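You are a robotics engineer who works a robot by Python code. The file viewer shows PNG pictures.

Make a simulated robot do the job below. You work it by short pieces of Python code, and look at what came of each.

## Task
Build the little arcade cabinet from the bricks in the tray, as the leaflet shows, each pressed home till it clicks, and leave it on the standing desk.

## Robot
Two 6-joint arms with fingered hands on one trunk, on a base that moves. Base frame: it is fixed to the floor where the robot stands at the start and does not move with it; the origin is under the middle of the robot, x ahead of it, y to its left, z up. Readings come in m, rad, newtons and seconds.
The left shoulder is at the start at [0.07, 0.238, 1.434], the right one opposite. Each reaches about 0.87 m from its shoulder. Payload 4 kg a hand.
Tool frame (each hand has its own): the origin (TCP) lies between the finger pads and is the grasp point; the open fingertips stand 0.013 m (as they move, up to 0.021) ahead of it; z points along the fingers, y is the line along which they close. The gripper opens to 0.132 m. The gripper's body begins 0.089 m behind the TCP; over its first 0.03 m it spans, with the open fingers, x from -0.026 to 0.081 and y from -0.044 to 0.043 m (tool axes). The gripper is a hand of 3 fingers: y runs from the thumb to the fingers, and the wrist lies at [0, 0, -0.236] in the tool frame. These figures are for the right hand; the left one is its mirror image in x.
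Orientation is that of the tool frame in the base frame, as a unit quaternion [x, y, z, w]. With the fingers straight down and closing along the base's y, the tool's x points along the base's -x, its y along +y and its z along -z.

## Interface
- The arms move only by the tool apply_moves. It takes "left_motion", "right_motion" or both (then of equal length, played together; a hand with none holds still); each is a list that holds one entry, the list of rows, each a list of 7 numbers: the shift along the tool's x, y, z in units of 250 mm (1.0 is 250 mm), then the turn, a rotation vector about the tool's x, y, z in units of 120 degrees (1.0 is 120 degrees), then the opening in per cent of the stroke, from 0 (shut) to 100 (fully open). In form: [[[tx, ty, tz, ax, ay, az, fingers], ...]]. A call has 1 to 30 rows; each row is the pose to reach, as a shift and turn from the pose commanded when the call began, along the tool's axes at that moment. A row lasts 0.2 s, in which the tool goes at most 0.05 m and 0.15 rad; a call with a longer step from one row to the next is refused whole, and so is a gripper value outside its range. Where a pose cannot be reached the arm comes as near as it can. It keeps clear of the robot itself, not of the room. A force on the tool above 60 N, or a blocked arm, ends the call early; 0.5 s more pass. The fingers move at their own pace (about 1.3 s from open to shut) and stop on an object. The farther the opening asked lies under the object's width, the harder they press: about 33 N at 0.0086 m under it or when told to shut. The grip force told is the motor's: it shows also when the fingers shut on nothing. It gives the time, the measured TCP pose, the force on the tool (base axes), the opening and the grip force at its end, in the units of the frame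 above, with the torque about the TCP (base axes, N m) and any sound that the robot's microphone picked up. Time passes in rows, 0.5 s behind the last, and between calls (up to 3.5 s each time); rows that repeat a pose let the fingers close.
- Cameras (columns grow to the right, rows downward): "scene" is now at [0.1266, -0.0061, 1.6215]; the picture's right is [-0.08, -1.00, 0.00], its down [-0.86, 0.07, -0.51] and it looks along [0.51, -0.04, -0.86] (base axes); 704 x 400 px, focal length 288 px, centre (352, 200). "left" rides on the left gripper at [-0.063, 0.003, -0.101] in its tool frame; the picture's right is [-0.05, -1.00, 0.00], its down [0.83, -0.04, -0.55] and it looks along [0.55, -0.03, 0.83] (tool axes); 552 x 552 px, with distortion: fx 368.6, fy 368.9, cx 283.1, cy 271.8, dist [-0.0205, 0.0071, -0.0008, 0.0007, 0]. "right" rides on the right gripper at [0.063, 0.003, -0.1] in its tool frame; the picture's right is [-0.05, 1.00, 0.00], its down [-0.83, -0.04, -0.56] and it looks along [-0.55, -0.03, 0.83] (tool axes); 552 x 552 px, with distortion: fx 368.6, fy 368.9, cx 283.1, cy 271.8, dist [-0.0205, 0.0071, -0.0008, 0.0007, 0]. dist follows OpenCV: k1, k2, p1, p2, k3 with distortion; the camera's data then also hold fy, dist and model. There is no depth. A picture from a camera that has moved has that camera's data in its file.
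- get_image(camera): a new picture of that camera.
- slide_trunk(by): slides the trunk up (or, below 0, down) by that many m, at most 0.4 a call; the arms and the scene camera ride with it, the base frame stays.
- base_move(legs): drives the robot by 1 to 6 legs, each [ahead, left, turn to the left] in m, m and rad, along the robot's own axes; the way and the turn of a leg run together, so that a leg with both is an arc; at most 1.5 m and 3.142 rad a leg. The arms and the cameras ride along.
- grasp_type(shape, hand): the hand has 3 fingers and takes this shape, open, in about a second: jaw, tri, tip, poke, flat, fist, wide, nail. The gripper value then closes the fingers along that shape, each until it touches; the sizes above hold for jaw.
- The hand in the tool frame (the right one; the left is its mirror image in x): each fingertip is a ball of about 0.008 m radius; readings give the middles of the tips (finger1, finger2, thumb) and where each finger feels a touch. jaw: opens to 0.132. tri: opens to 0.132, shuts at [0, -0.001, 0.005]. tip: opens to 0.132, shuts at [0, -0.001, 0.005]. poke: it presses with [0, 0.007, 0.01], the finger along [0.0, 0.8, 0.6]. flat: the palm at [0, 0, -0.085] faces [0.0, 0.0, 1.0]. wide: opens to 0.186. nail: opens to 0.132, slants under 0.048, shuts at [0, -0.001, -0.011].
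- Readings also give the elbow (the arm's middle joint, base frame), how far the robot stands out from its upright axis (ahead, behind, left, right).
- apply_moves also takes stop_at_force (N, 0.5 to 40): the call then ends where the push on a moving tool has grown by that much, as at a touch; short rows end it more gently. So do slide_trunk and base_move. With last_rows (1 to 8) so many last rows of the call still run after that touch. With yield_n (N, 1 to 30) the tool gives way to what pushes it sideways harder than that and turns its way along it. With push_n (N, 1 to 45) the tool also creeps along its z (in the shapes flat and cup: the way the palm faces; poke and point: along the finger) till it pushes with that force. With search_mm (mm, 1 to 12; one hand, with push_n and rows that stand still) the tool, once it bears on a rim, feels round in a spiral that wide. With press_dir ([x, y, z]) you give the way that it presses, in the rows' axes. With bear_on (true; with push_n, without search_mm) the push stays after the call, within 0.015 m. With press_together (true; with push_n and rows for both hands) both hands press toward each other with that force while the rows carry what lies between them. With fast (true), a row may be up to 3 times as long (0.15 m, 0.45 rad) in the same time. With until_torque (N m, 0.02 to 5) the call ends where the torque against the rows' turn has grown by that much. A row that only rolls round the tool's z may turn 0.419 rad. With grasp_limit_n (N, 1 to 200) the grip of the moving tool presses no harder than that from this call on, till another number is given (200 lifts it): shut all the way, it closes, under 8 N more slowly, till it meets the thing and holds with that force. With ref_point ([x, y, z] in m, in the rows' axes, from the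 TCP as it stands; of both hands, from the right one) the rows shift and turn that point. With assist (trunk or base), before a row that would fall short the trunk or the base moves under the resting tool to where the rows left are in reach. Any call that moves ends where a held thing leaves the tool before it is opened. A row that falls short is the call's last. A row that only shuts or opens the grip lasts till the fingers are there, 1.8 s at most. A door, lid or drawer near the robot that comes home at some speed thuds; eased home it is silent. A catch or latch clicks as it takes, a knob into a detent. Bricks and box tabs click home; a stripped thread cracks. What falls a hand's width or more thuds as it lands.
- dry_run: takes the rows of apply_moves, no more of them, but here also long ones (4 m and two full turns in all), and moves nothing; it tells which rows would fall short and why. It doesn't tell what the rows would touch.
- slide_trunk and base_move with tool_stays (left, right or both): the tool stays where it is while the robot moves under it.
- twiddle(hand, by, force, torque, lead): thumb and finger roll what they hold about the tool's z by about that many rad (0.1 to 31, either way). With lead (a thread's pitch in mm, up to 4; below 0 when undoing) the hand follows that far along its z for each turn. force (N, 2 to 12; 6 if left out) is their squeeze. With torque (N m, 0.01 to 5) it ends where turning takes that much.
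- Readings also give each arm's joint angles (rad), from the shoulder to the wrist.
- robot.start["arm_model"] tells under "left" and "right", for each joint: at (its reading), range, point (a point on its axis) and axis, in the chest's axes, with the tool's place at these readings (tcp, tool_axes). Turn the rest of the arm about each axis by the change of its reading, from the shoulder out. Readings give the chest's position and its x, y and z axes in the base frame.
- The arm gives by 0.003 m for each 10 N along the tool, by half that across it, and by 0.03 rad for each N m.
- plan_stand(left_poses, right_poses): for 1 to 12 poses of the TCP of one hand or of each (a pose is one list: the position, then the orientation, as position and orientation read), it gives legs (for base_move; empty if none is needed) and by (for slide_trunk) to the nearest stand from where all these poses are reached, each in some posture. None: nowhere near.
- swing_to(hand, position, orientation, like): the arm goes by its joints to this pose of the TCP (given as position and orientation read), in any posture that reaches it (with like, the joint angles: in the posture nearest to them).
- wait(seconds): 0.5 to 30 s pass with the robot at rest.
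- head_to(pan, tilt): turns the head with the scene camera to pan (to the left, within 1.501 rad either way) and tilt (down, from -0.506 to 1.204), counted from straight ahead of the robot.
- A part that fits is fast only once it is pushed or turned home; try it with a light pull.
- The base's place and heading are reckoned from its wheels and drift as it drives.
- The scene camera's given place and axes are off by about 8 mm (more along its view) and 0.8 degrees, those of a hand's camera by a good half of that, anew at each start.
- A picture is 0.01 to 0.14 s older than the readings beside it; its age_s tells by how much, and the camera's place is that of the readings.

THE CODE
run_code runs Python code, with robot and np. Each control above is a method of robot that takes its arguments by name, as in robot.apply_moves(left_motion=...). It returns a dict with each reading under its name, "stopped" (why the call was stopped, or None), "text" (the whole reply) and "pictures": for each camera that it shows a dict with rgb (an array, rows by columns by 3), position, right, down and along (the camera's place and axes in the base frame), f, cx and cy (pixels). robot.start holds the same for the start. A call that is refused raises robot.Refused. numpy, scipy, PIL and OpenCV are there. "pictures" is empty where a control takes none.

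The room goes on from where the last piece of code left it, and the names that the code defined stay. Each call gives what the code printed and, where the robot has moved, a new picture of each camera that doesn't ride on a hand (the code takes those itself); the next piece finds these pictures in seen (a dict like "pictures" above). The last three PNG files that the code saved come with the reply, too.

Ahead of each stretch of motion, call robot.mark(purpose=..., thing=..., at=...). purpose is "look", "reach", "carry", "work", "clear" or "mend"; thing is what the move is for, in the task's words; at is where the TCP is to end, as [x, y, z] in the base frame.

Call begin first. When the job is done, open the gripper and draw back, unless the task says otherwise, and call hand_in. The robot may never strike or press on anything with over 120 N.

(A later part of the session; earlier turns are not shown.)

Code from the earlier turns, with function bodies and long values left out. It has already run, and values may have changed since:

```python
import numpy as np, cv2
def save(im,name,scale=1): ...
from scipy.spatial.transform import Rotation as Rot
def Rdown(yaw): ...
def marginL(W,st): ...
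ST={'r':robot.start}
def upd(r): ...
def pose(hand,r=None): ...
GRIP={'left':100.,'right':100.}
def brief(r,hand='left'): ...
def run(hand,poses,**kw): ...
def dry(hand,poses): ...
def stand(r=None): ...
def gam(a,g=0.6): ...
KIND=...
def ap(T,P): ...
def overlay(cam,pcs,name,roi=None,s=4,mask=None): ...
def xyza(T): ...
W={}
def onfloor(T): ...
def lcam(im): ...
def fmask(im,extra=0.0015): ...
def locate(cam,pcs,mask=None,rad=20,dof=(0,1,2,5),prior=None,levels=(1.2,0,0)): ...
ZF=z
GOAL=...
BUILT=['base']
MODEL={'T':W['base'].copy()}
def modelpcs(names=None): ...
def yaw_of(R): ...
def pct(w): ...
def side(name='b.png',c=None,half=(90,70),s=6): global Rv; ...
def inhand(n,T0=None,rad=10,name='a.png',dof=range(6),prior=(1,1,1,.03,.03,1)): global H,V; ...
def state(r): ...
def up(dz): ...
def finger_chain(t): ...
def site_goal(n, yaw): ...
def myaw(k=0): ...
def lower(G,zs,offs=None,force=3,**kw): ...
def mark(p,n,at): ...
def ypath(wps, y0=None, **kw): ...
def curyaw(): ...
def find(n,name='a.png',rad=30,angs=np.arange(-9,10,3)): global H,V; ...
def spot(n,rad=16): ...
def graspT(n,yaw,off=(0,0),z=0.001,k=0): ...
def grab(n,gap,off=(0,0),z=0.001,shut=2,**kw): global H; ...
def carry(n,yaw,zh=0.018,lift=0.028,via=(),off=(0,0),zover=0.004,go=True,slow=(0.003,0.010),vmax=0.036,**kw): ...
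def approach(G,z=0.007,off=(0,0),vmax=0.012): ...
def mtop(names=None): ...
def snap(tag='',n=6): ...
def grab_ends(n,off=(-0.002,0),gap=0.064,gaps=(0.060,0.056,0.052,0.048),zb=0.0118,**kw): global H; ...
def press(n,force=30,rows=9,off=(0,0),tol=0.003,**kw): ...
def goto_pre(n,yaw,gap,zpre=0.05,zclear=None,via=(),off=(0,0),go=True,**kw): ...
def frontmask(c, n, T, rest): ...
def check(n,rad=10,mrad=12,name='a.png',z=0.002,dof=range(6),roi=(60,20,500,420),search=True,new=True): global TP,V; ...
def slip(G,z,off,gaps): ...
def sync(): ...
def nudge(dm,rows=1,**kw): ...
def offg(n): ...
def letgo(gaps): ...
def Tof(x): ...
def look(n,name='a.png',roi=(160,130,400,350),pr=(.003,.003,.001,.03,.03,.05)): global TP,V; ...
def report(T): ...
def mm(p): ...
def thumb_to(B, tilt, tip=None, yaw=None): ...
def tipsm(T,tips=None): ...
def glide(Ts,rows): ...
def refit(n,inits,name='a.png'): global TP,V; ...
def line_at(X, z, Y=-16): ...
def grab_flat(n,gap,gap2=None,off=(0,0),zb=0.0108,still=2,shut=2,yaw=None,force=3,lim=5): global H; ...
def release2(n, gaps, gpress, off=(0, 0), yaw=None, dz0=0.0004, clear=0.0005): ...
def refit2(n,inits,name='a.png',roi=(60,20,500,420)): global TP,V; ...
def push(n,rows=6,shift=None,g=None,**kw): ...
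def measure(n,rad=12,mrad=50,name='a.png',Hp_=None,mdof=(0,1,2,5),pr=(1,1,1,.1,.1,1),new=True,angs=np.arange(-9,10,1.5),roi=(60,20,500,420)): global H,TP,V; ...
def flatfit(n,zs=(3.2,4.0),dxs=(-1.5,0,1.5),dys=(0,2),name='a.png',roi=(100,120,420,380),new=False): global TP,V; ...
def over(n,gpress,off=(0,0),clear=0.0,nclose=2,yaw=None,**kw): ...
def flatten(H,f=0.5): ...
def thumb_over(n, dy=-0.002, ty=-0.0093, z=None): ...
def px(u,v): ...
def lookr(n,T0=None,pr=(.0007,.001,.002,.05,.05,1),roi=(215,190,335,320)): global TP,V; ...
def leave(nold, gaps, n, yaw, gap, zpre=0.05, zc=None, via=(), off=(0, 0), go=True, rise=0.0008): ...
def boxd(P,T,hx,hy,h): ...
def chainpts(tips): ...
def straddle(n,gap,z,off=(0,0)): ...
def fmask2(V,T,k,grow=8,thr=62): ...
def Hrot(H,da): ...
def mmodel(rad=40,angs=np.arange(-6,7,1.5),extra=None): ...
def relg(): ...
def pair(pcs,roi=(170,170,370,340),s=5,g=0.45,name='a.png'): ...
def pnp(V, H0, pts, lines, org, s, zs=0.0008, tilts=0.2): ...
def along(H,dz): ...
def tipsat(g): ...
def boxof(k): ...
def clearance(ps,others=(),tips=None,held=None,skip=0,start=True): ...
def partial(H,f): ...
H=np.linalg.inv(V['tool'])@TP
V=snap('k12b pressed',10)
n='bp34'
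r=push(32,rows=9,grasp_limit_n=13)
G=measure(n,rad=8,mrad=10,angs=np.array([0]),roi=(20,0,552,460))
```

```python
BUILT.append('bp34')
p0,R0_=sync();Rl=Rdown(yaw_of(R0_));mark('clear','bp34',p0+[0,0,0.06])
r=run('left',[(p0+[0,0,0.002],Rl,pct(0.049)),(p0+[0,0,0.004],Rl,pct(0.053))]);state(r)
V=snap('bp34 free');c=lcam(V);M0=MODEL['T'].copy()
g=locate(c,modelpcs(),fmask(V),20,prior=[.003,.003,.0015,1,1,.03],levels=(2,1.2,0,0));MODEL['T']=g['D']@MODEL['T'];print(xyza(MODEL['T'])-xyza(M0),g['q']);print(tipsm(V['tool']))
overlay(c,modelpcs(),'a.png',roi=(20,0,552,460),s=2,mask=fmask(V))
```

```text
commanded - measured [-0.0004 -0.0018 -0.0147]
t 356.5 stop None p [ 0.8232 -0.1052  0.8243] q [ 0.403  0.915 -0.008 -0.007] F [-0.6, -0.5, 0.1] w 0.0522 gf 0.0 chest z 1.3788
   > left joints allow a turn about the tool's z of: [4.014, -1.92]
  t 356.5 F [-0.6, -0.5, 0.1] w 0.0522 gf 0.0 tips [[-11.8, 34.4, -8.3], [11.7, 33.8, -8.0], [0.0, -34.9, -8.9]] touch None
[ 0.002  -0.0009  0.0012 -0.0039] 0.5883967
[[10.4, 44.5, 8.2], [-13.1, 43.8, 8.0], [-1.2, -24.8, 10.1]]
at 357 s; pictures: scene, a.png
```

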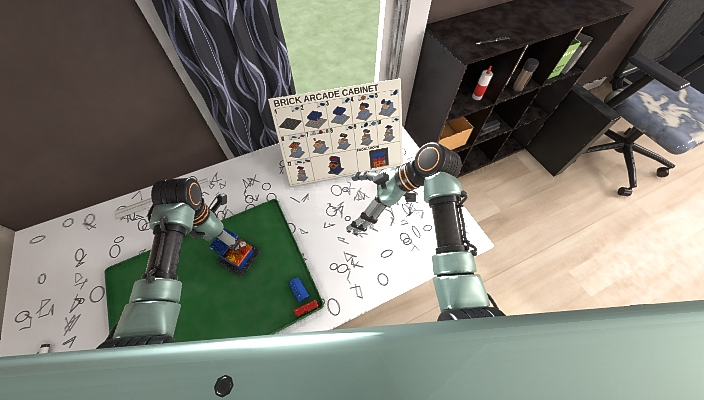

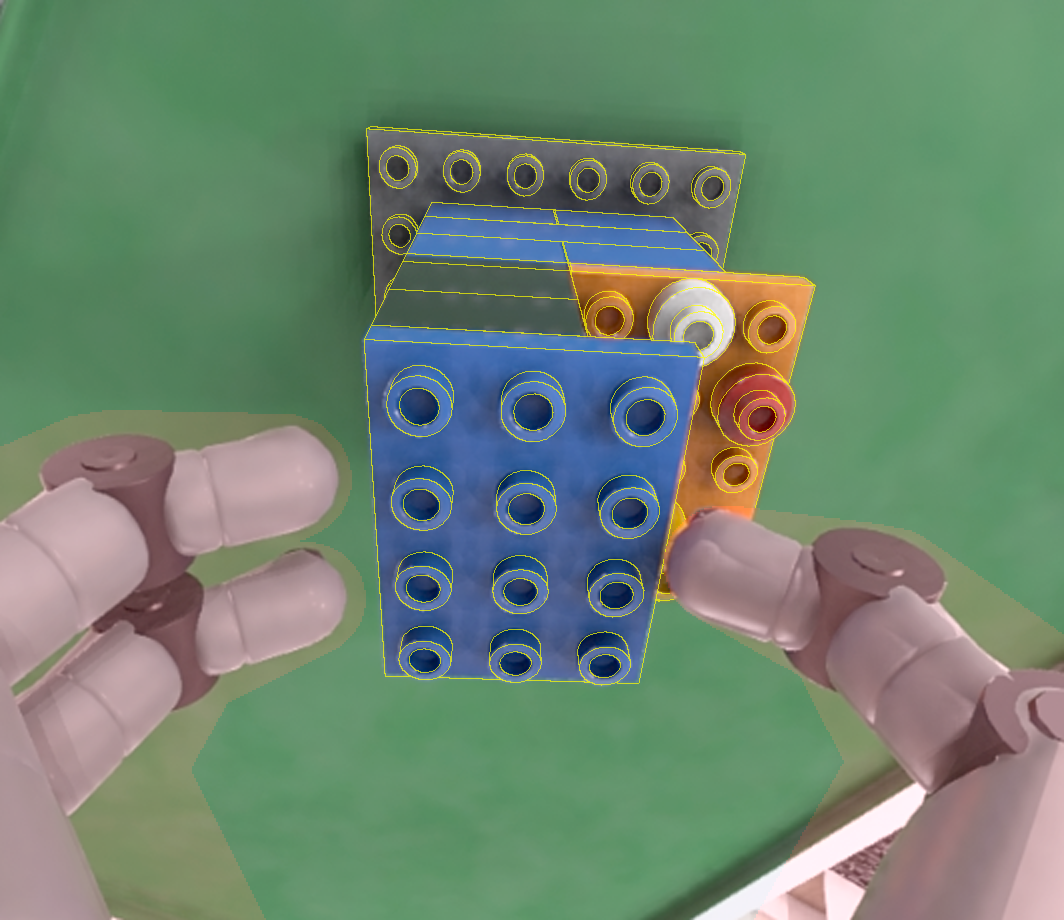

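```python
def slope_pts():
    P=[]
    for x in np.arange(-31.8,31.9,1.0):
        for y in np.arange(-15.8,15.9,1.0): P.append((x,y,19.2 if y<0 else 19.2-(19.2-5.5)*y/15.8))
    for x in(-31.8,31.8):
        for y in np.arange(-15.8,15.9,1.0):
            for z in np.arange(0,19.2 if y<0 else 19.2-(19.2-5.5)*y/15.8,1.0): P.append((x,y,z))
    for x in(-24,-8,8,24):
        for a in np.arange(0,6.28,0.3): P.append((x+4.5*np.cos(a),-8+4.5*np.sin(a),23.2))
    return np.array(P)/1000
SP=slope_pts()
def dense(tips):
    out=[]
    for t in tips:
        ch=finger_chain(t);r0=0.008 if abs(t[0])<0.005 else 0.007
        out+=[(ch[i]+(ch[i+1]-ch[i])*u,a+(b-a)*u) for i,(a,b) in enumerate(((r0,r0+.001),(r0+.001,r0+.002))) for u in np.linspace(0,1,10)]
    return out
def slopeclear(T,tips):
    Pw=ap(W['b14'],SP);return min(np.linalg.norm(Pw-ap(T,q),axis=1).min()-rr for q,rr in dense(tips))
print(np.round(ap(np.linalg.inv(W['r14'])@W['b14'],np.array([[31.8,-15.8,0],[31.8,0,0],[31.8,15.8,0],[24,-8,0]])/1000)*1000,1))
for yw in (-1.495,-4.636):
    for ox in (-0.008,-0.004,0,0.004,0.006,0.008,0.010):
        T=graspT('r14',yw,(ox,0),0.0136);print(yw,ox,[round(slopeclear(T,tipsat(pct(g)))*1000,1) for g in(0.016,0.009)])
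for k in('r14','b14'):
    P=W[k][:3,3];print(k,[round(marginL(np.array([P[0],P[1],zz+0.236]),(*stand()[:3],cz)),3) for cz in(1.38,1.41,1.43,1.45) for zz in(0.72,0.77)])
```

```text
[[-12.7  24.1   0. ]
 [  2.9  26.7   0. ]
 [ 18.5  29.3   0. ]
 [ -6.3  33.1   0. ]]
-1.495 -0.008 [np.float64(-1.1), np.float64(0.2)]
-1.495 -0.004 [np.float64(-1.2), np.float64(0.1)]
-1.495 0 [np.float64(-0.3), np.float64(0.8)]
-1.495 0.004 [np.float64(1.5), np.float64(2.6)]
-1.495 0.006 [np.float64(2.3), np.float64(3.5)]
-1.495 0.008 [np.float64(1.9), np.float64(2.9)]
-1.495 0.01 [np.float64(0.7), np.float64(1.8)]
-4.636 -0.008 [np.float64(-1.1), np.float64(0.2)]
-4.636 -0.004 [np.float64(-1.0), np.float64(0.3)]
-4.636 0 [np.float64(-0.1), np.float64(1.1)]
-4.636 0.004 [np.float64(1.8), np.float64(2.9)]
-4.636 0.006 [np.float64(2.4), np.float64(3.7)]
-4.636 0.008 [np.float64(3.1), np.float64(4.3)]
-4.636 0.01 [np.float64(4.1), np.float64(5.2)]
r14 [np.float64(0.022), np.float64(-0.001), np.float64(0.038), np.float64(0.013), np.float64(0.049), np.float64(0.022), np.float64(0.061), np.float64(0.033)]
b14 [np.float64(0.056), np.float64(0.032), np.float64(0.072), np.float64(0.046), np.float64(0.078), np.float64(0.056), np.float64(0.06), np.float64(0.067)]
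at 357 s; pictures: none, as the robot has not moved
```

```python
r=robot.slide_trunk(by=0.05);upd(r);brief(r,'left');n='r14'
Tg=graspT(n,-1.495,(0.005,0),0.046);pre=Tg[:3,3];p0=pose('left')[0]
via=np.array([*(p0+(pre-p0)*0.35)[:2],0.852])
ps=ypath([(via,-1.07,pct(0.036)),(pre,-1.495,pct(0.018))],vmax=0.04)
t=dry('left',ps);cl=clearance(ps,others=('b14',));print(len(ps),t,[(a,float(b),c_) for a,b,c_ in cl])
if 'short' not in t and min(c_[1] for c_ in cl)>8:
    mark('reach',n,pre);r=run('left',ps);state(r);find(n,rad=20);spot('b14')
    overlay(lcam(V),[(KIND[k],W[k]) for k in('r14','b14')],'a.png',roi=(0,0,552,552),s=2,mask=fmask(V))
```

```text
t 357.7 stop None p [ 0.8225 -0.1055  0.8755] q [ 0.403  0.915 -0.008 -0.007] F [0.1, 0.7, 0.6] w 0.0524 gf 0.1 chest z 1.4286
10 left hand would fall short: row 7, 8, 9, 10 (row 7: the arm would meet the robot's body; short by 0.015 m and 0.035 rad; no clear posture reaches the last pose from here; it does with the base -0.071 m ahead and -0.071 to the left; it does with the tool turned by [-0.192, 0.175, 0.0] rad about the base axes; with assist the robot looks for a place from which the rows are in reach)
left fingertips at the last pose, as now bent (base frame): [[0.632, -0.269, 0.77], [0.631, -0.245, 0.769], [0.562, -0.262, 0.771]] [(0, 36.1, 'bp34'), (1, 31.0, 'bp34'), (2, 27.3, 'bp34'), (3, 30.0, 'bp34'), (4, 48.1, 'bp34'), (5, 62.5, 'red'), (6, 59.8, 'b14'), (7, 43.4, 'b14'), (8, 31.4, 'b14'), (9, 26.6, 'b14')]
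at 358 s; pictures: scene
```

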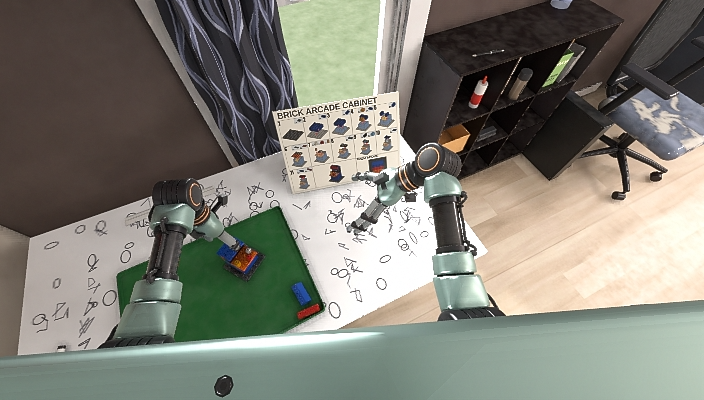

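```python
def PQ(p,yaw): return [*[float(x) for x in p],*[float(x) for x in Rot.from_matrix(Rdown(yaw)).as_quat()]]
Pm=MODEL['T'][:3,3]
L=[PQ([0.597,-0.26,0.73],-1.495),PQ([0.597,-0.26,0.775],-1.495),PQ([0.654,-0.259,0.72],-1.33),PQ([0.654,-0.259,0.78],-1.33),PQ([0.81,-0.118,0.845],-0.83),PQ([0.81,-0.118,0.885],-0.83),PQ([0.827,-0.10,0.835],-2.4)]
r=robot.plan_stand(left_poses=L);print(r['text'])
for spot_ in([0.78,-0.385,0.835],[0.72,-0.39,0.835]):
    r=robot.plan_stand(left_poses=L+[PQ(spot_,-2.4),PQ(np.array(spot_)+[0,0,0.04],-2.4)]);print(r['text'])
S=robot.get_image(camera='scene')['pictures']['scene'];save(S,'c.png',2)
print(ST['r']['stands out'],stand())
```

```text
legs: [[0.075, -0.075, 0.0]]
by: 0.0
legs: [[0.0, 0.0, -0.524]]
by: 0.0
legs: [[0.0, 0.0, -0.524]]
by: 0.0
[0.568, 0.255, 0.41, 0.299] (0.3021, -0.3043, -0.272, 1.4286)
at 358 s; pictures: scene, c.png
```

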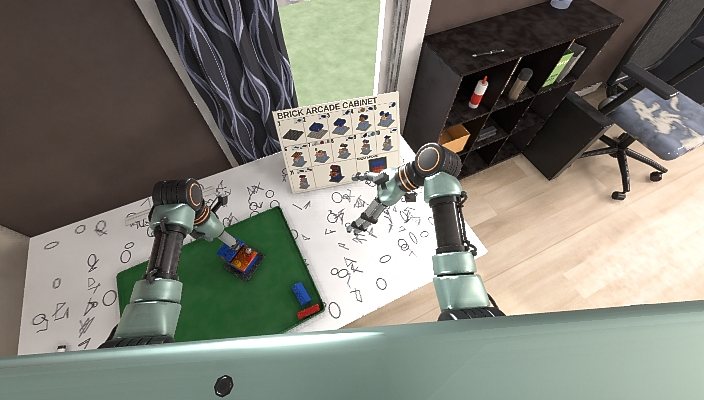

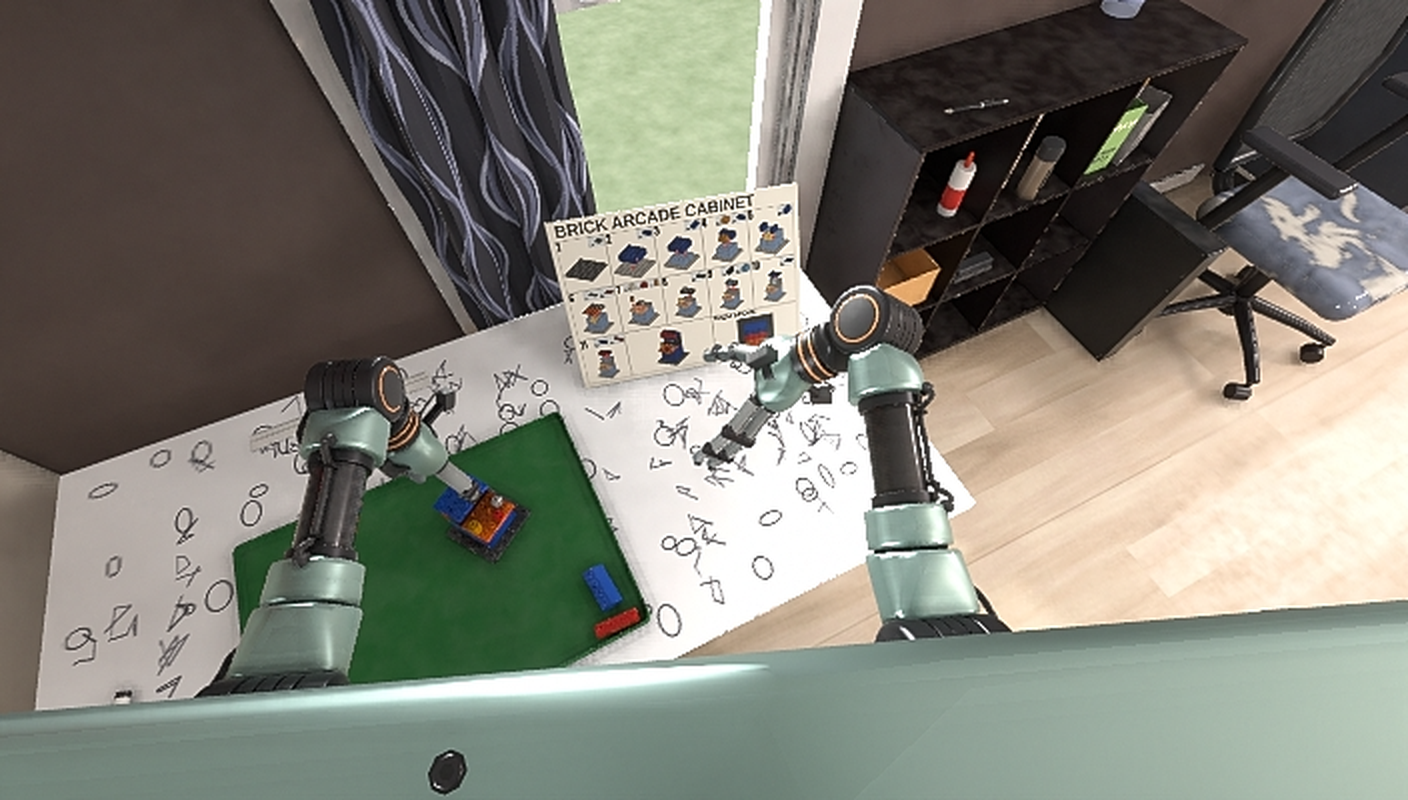

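```python
mark('reach',n,pre)
r=robot.base_move(legs=[[0.0,0.0,-0.524]]);upd(r);brief(r,'left');print(r['robot x, y, heading'],r['stands out'],r['left_joint angles'],curyaw())
p0=pose('left')[0]
ps=ypath([(np.array([*(p0+(pre-p0)*0.45)[:2],0.81]),-1.42,pct(0.034)),(pre,-1.495,pct(0.018))],vmax=0.04)
t=dry('left',ps);cl=clearance(ps,others=('b14',));print(len(ps),t,[(a,float(b),c_) for a,b,c_ in cl])
```

```text
t 359.8 stop None p [ 0.8536 -0.3938  0.8754] q [ 0.625  0.78  -0.005 -0.01 ] F [-0.7, 1.4, 0.2] w 0.0524 gf 0.1 chest z 1.4303
[0.2988, -0.3056, -0.792] [0.568, 0.262, 0.411, 0.298] [0.119, 0.267, 0.0, 1.501, 0.276, -1.639, 0.995] -1.3511394642273795
10 every row is in reach
left fingertips at the last pose, as now bent (base frame): [[0.632, -0.269, 0.77], [0.63, -0.245, 0.769], [0.561, -0.262, 0.771]] [(0, 211.6, 'b14'), (1, 186.4, 'b14'), (2, 154.1, 'b14'), (3, 122.5, 'b14'), (4, 94.9, 'b14'), (5, 70.1, 'b14'), (6, 49.5, 'b14'), (7, 37.5, 'b14'), (8, 29.5, 'b14'), (9, 26.6, 'b14')]
at 360 s; pictures: scene
```

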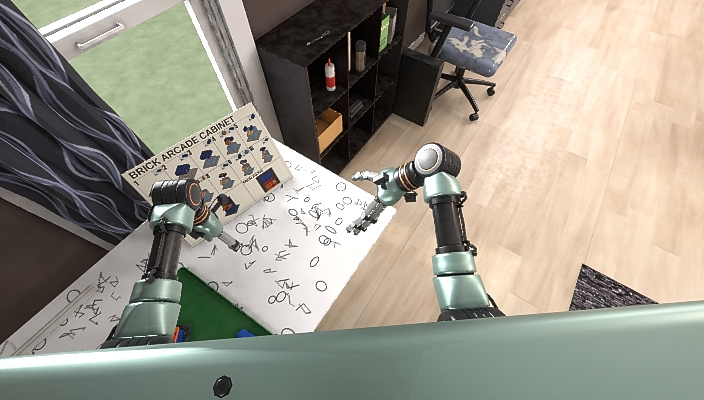

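```python
Vd=snap('desk');save(gam(Vd['rgb'],0.9),'b.png',2)
p0=pose('left')[0]
ps=ypath([(np.array([*(p0+(pre-p0)*0.45)[:2],0.81]),-1.42,pct(0.034)),(pre,-1.495,pct(0.018))],vmax=0.04)
r=run('left',ps);state(r);W0=W[n].copy();find(n,rad=45)
D=W[n]@np.linalg.inv(W0);W['b14']=onfloor(D@W['b14']);spot('b14')
overlay(lcam(V),[(KIND[k],W[k]) for k in('r14','b14')],'a.png',roi=(0,0,552,552),s=2,mask=fmask(V))
```

```text
t 362.3 stop None p [ 0.5988 -0.2612  0.7616] q [ 0.679  0.735  0.002 -0.002] F [-0.6, 0.4, 0.3] w 0.0184 gf 0.0 chest z 1.4303
   > left joints allow a turn about the tool's z of: [3.84, -2.094]
  t 362.3 F [-0.6, 0.4, 0.3] w 0.0184 gf 0.0 tips [[-12.2, 16.0, -11.0], [12.0, 16.0, -10.6], [0.2, -17.6, -11.7]] touch None
r14 [ 0.596  -0.2659  0.7197 -1.4943] was [ 0.5967 -0.2655  0.7167 -1.495 ] q 0.7 sig [0.     0.     0.0001 0.0007]
b14 [ 0.6542 -0.2572  0.7167 -2.895 ] [0.0004 0.0019 0.     0.0056] 0.41
at 362 s; pictures: scene, b.png, a.png
```

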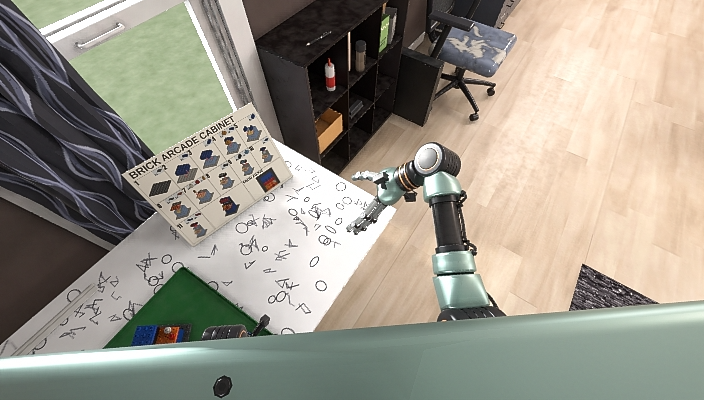

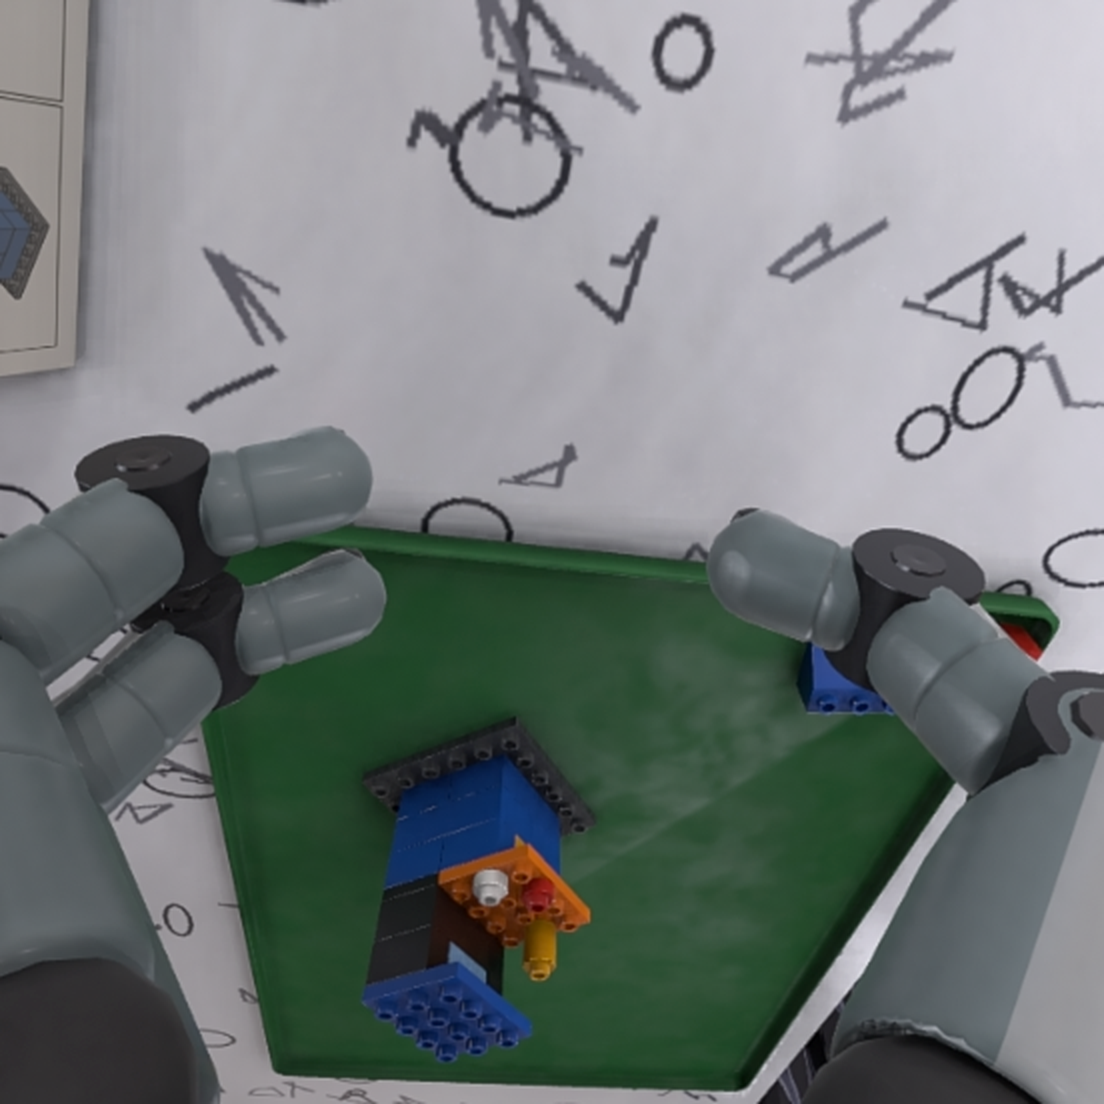

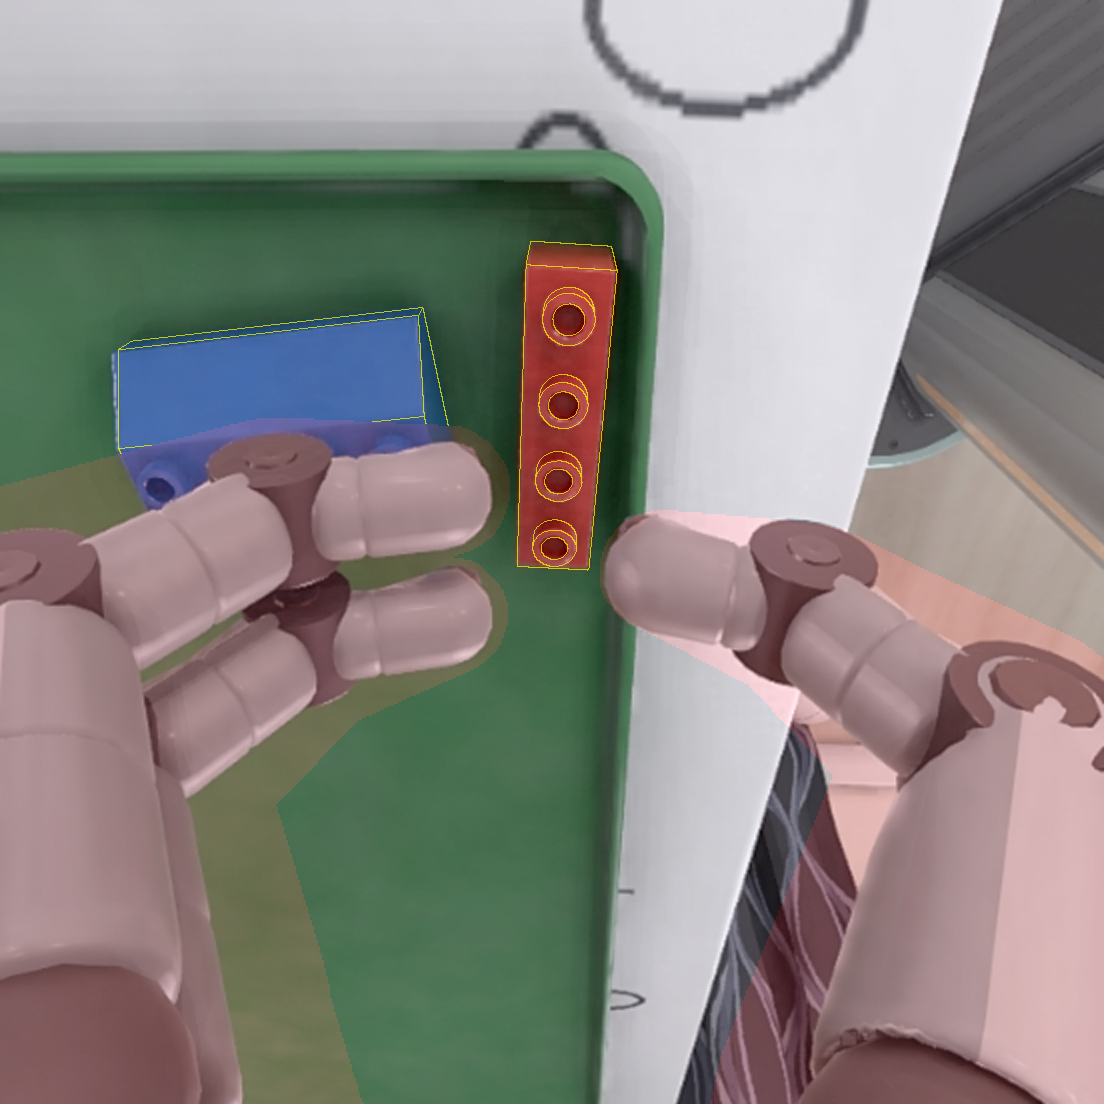

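```python
c=lcam(V);f=locate(c,[('slope',up(0.003)@W['b14'])],fmask(V),10,dof=(0,1,2,5),prior=[1,1,.001,1,1,1],levels=(2,1.2,0,0));W['b14']=f['T'];print(xyza(W['b14']),f['q'])
zt=W[n][2,3]+0.0139-ZF
for ox in (0.004,0.006,0.008):
    T=graspT('r14',-1.495,(ox,0),zt-0.0005);print(ox,[round(slopeclear(T,tipsat(pct(g)))*1000,1) for g in(0.0145,0.009)])
r=straddle(n,0.0145,zt,off=(0.0066,0))
T=inhand(n,prior=(1,1,1,.01,.01,1))
```

```text
[ 0.6535 -0.2581  0.7197 -2.8861] 0.69242954
0.004 [np.float64(1.2), np.float64(2.0)]
0.006 [np.float64(2.2), np.float64(3.1)]
0.008 [np.float64(2.1), np.float64(3.1)]
t 363.4 stop None p [ 0.5978 -0.2613  0.7305] q [ 0.679  0.734  0.    -0.001] F [-1.2, -0.2, -0.2] w 0.0148 gf 0.1 chest z 1.4303
   > left joints allow a turn about the tool's z of: [3.84, -2.094]
  t 363.4 F [-1.2, -0.2, -0.2] w 0.0148 gf 0.1 tips [[-12.4, 14.8, -11.5], [12.3, 14.5, -11.2], [-0.1, -16.8, -11.4]] touch None
in tool [-0.0057 -0.0003  0.014 ] tilt [-0.0005 -0.0025] yaw 0.0014 world [ 0.5959 -0.2649  0.718  -1.4945] q 0.62
at 363 s; pictures: scene, a.png
```

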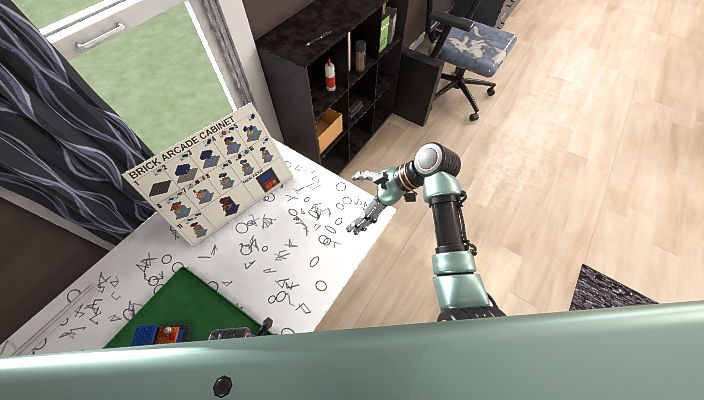

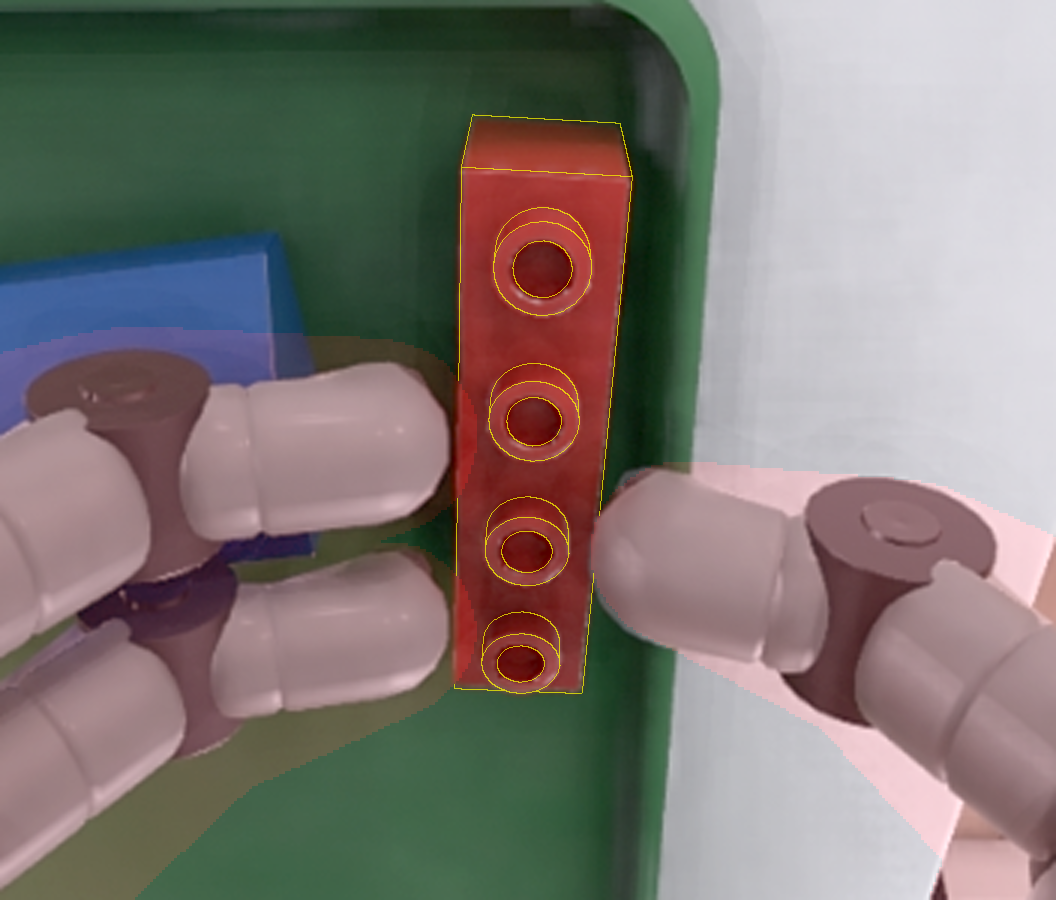

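```python
p0,R0_=pose('left');p1=p0+[0,0,-0.0013]
r=run('left',[(p1,R0_,GRIP['left']),(p1,R0_,0)],grasp_limit_n=5);state(r)
T=inhand(n,T0=T,prior=(1,1,1,.03,.03,1))
```

```text
t 364.7 stop None p [ 0.5977 -0.2606  0.7292] q [ 0.679  0.734  0.    -0.001] F [-0.6, -0.5, -0.2] w 0.0091 gf 4.4 chest z 1.4303
   > left_touch: [[-0.0118, 0.0069, -0.0037], [0.0115, 0.007, -0.004], [0.0006, -0.0095, -0.0038]]
   > left joints allow a turn about the tool's z of: [3.84, -2.094]
  t 364.7 F [-0.6, -0.5, -0.2] w 0.0091 gf 4.4 tips [[-12.4, 11.4, -11.1], [13.0, 11.6, -10.6], [-0.1, -15.2, -11.5]] touch [[-0.0118, 0.0069, -0.0037], [0.0115, 0.007, -0.004], [0.0006, -0.0095, -0.0038]]
in tool [-0.0057 -0.0001  0.0124] tilt [-0.004  -0.0097] yaw 0.0025 world [ 0.5967 -0.266   0.7178 -1.4932] q 0.57
at 365 s; pictures: scene, a.png
```

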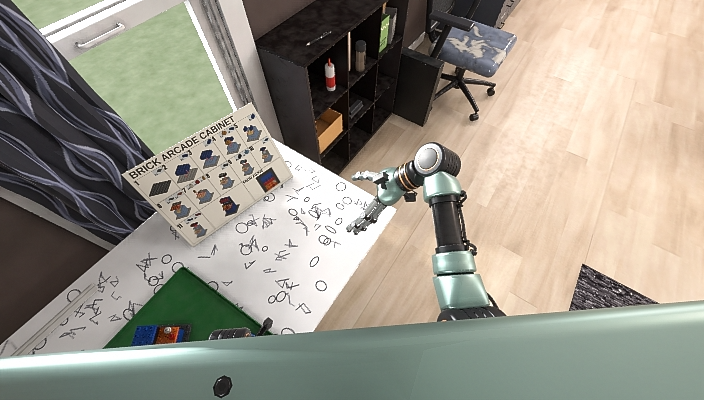

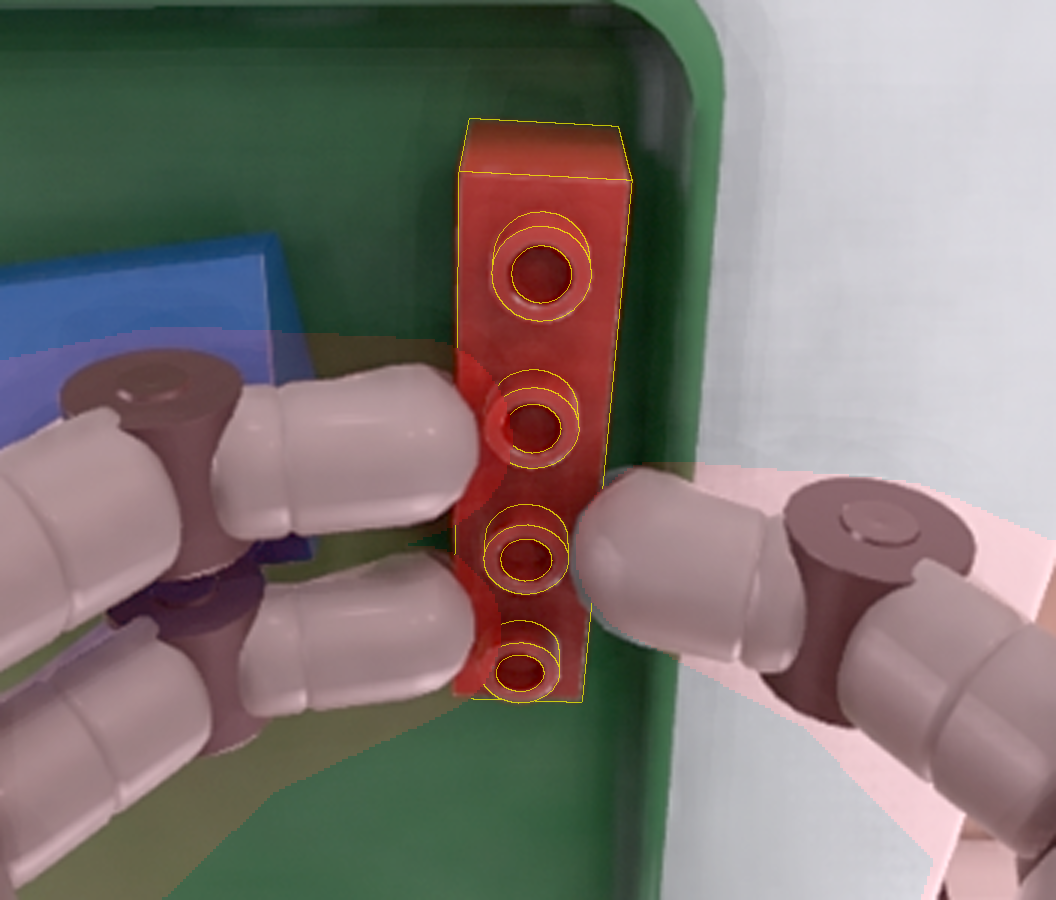

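```python
c=lcam(Vd);M0=MODEL['T'].copy();g=locate(c,modelpcs(),fmask(Vd),14,dof=(0,1,5),levels=(2,1.2,0,0));print(xyza(g['D']@M0)-xyza(M0),g['q'])
p0=pose('left')[0];pt=np.array([0.805,-0.114,0.862])
via=[(np.array([*(p0+(pt-p0)*0.15)[:2],0.795]),-1.4),(np.array([*(p0+(pt-p0)*0.6)[:2],0.861]),-1.08)]
ps=carry(n,myaw(0),zh=0.014,lift=0.034,slow=(0.003,0.010,0.018),zover=0.004,via=via,vmax=0.032,go=False)
cl=clearance(ps,others=('b14',),tips=ST['r']['left_fingertips'],held=n,skip=2);print([(a,float(b),c_) for a,b,c_ in cl])
if 'short' not in dry('left',ps) and min(c_[1] for c_ in cl)>5:
    mark('carry',n,(site_goal(n,myaw(0))@np.linalg.inv(H))[:3,3]);r=run('left',ps);state(r)
    G=measure(n,rad=6,mrad=30,angs=np.array([-3,-1.5,0,1.5,3]),roi=(20,0,552,460));side('b.png',half=(60,45),s=8)
```

```text
[-0.0029  0.0055  0.      0.0027] 0.58251345
15 every row is in reach
left fingertips at the last pose, as now bent (base frame): [[0.825, -0.115, 0.869], [0.809, -0.098, 0.869], [0.797, -0.125, 0.87]] [ 0.807  -0.1143  0.8588] -0.8384583424797551
[(2, 11.5, 'b14'), (3, 14.5, 'b14'), (4, 16.1, 'b14'), (5, 30.6, 'b14'), (6, 46.9, 'b14'), (7, 61.6, 'b14'), (8, 76.3, 'b14'), (9, 70.2, 'bp34'), (10, 54.6, 'bp34'), (11, 39.1, 'bp34'), (12, 19.5, 'bp34'), (13, 12.9, 'bp34'), (14, 10.0, 'bp34')]
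t 368.8 stop None p [ 0.8076 -0.1153  0.8569] q [ 0.407  0.913 -0.003  0.003] F [0.5, 0.5, 1.0] w 0.0088 gf 5.2 chest z 1.4287
   > left_touch: [[-0.0108, 0.0072, -0.0033], [0.0113, 0.007, -0.0029], [0.0004, -0.0089, -0.0045]]
   > left joints allow a turn about the tool's z of: [4.712, -1.222]
  t 368.8 F [0.5, 0.5, 1.0] w 0.0088 gf 5.2 tips [[-11.7, 12.6, -9.9], [12.4, 11.6, -9.6], [0.0, -14.4, -11.8]] touch [[-0.0108, 0.0072, -0.0033], [0.0113, 0.007, -0.0029], [0.0004, -0.0089, -0.0045]]
held: in tool [-0.0052 -0.      0.0132] tilt [-0.0088  0.0001] q 0.37 []
model [ 0.8138 -0.1116  0.7167 -0.8283] moved [-0.0029  0.0018 -0.0005  0.0077] q 0.64
piece vs goal (model axes) mm [ 3.36 -1.09 12.07] rot [-0.0051  0.0003 -0.016 ]
at 369 s; pictures: scene, a.png, b.png
```

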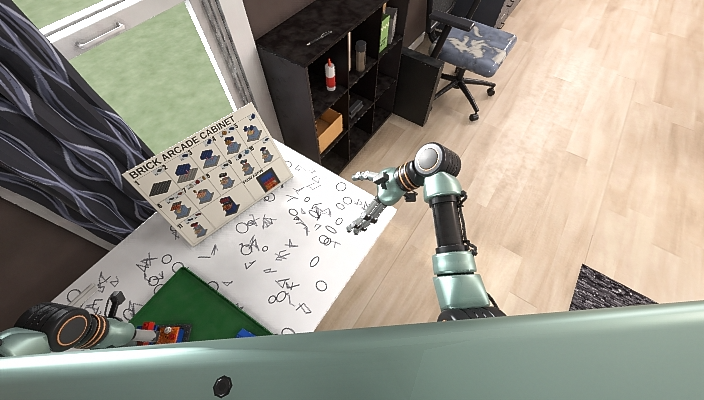

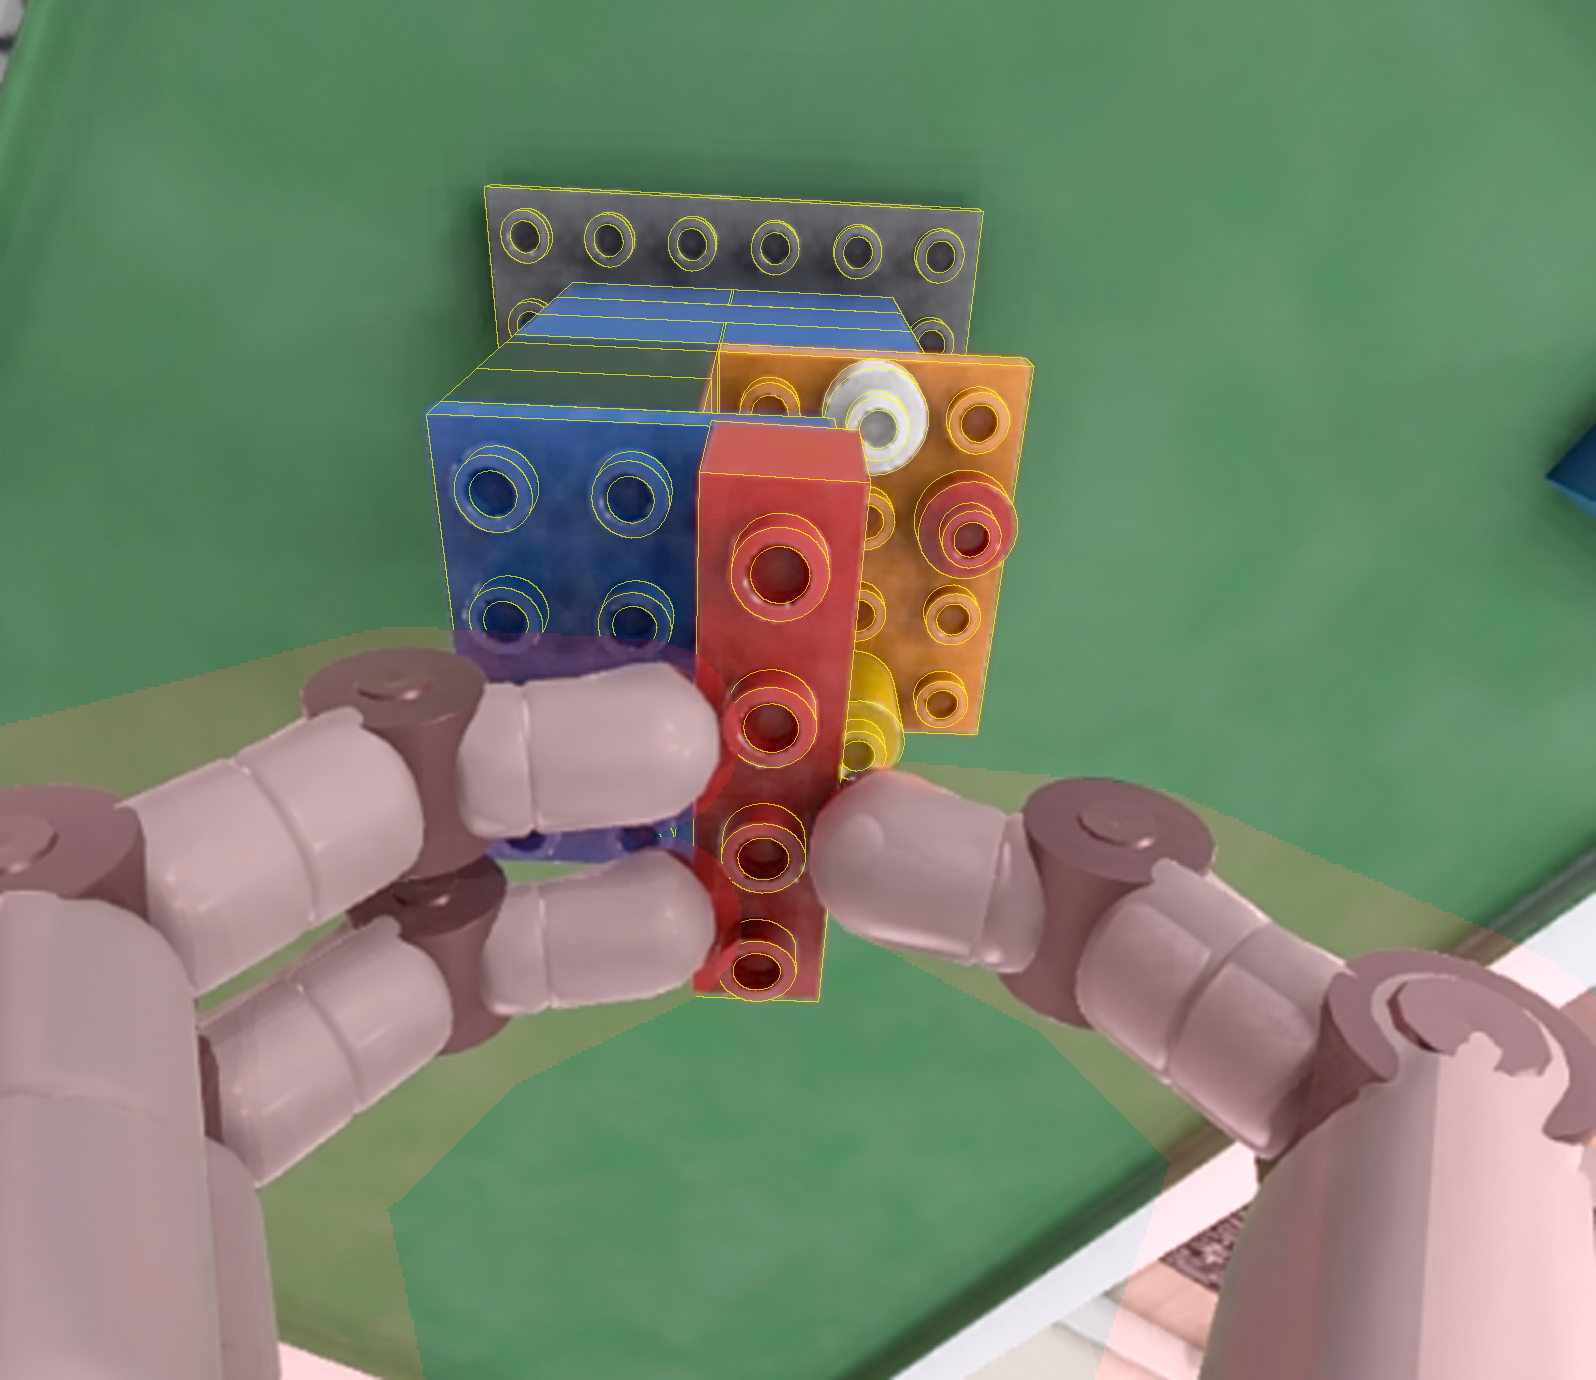

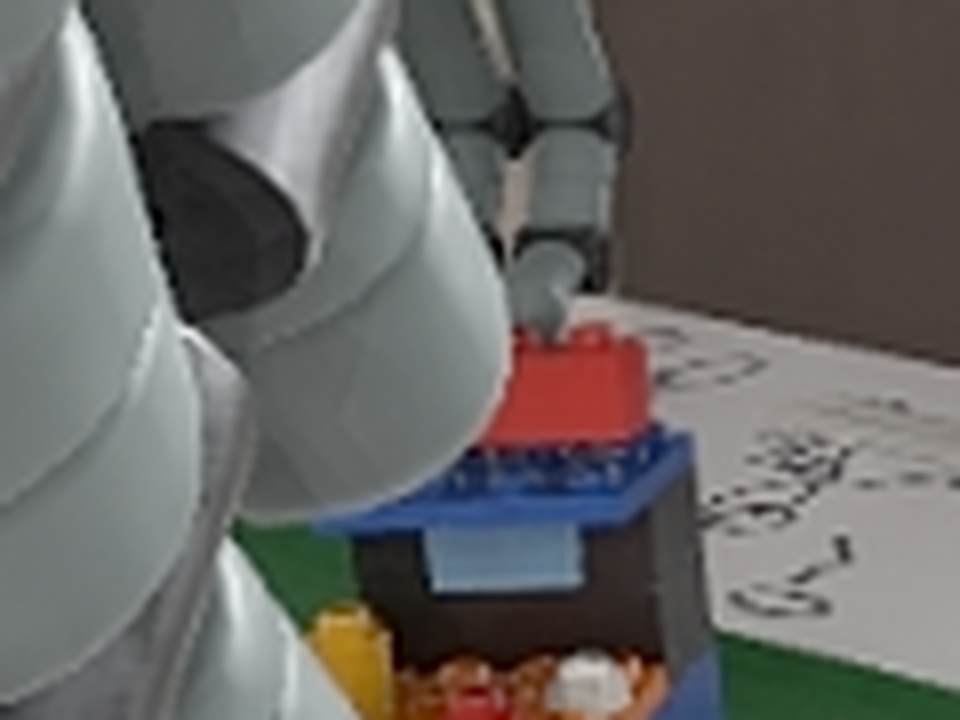

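```python
r=lower(G,[0.0095,0.007,0.0056,0.0045,0.0035,0.0025],offs=[(0.0012,-0.0003),(0.0003,0),(0.0003,0),(0.0003,0),(0.0003,0),(0.0003,0)],force=2.5)
Gm=GOAL[n];G=measure(n,rad=6,mrad=0,roi=(100,60,420,400));print(tipsm(V['tool']));side('b.png',half=(60,45),s=8)
```

```text
t 370.7 stop stopped in row 6 (left hand): the force on the tool changed by as much as was asked; the commanded pose now lies on the row's line, as far along as the tool got p [ 0.8048 -0.1124  0.8489] q [ 0.399  0.917 -0.003  0.002] F [-0.8, -0.2, 0.3] w 0.0088 gf 5.4 chest z 1.4287
   > left_touch: [[-0.0118, 0.0061, -0.0032], [0.0103, 0.0065, -0.0036], [-0.0002, -0.0096, -0.0029]]
   > left joints allow a turn about the tool's z of: [4.712, -1.222]
   > stopped in row 6 (left hand): the force on the tool changed by as much as was asked; the commanded pose now lies on the row's line, as far along as the tool got
  t 370.7 F [-0.8, -0.2, 0.3] w 0.0088 gf 5.4 tips [[-11.5, 11.5, -10.5], [12.6, 13.0, -11.1], [0.0, -15.5, -11.2]] touch [[-0.0118, 0.0061, -0.0032], [0.0103, 0.0065, -0.0036], [-0.0002, -0.0096, -0.0029]]
held: in tool [-0.0053  0.0001  0.013 ] tilt [-0.0091 -0.0104] q 0.4 []
model [ 0.814  -0.1111  0.7163 -0.8277] moved [ 0.0002  0.0004 -0.0004  0.0006] q 0.61
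piece vs goal (model axes) mm [-0.76 -0.42  4.36] rot [ 0.0064  0.001  -0.0006]
[[5.2, 3.1, 27.9], [-18.9, 4.6, 28.3], [-6.2, -23.9, 28.6]]
at 371 s; pictures: scene, a.png, b.png
```

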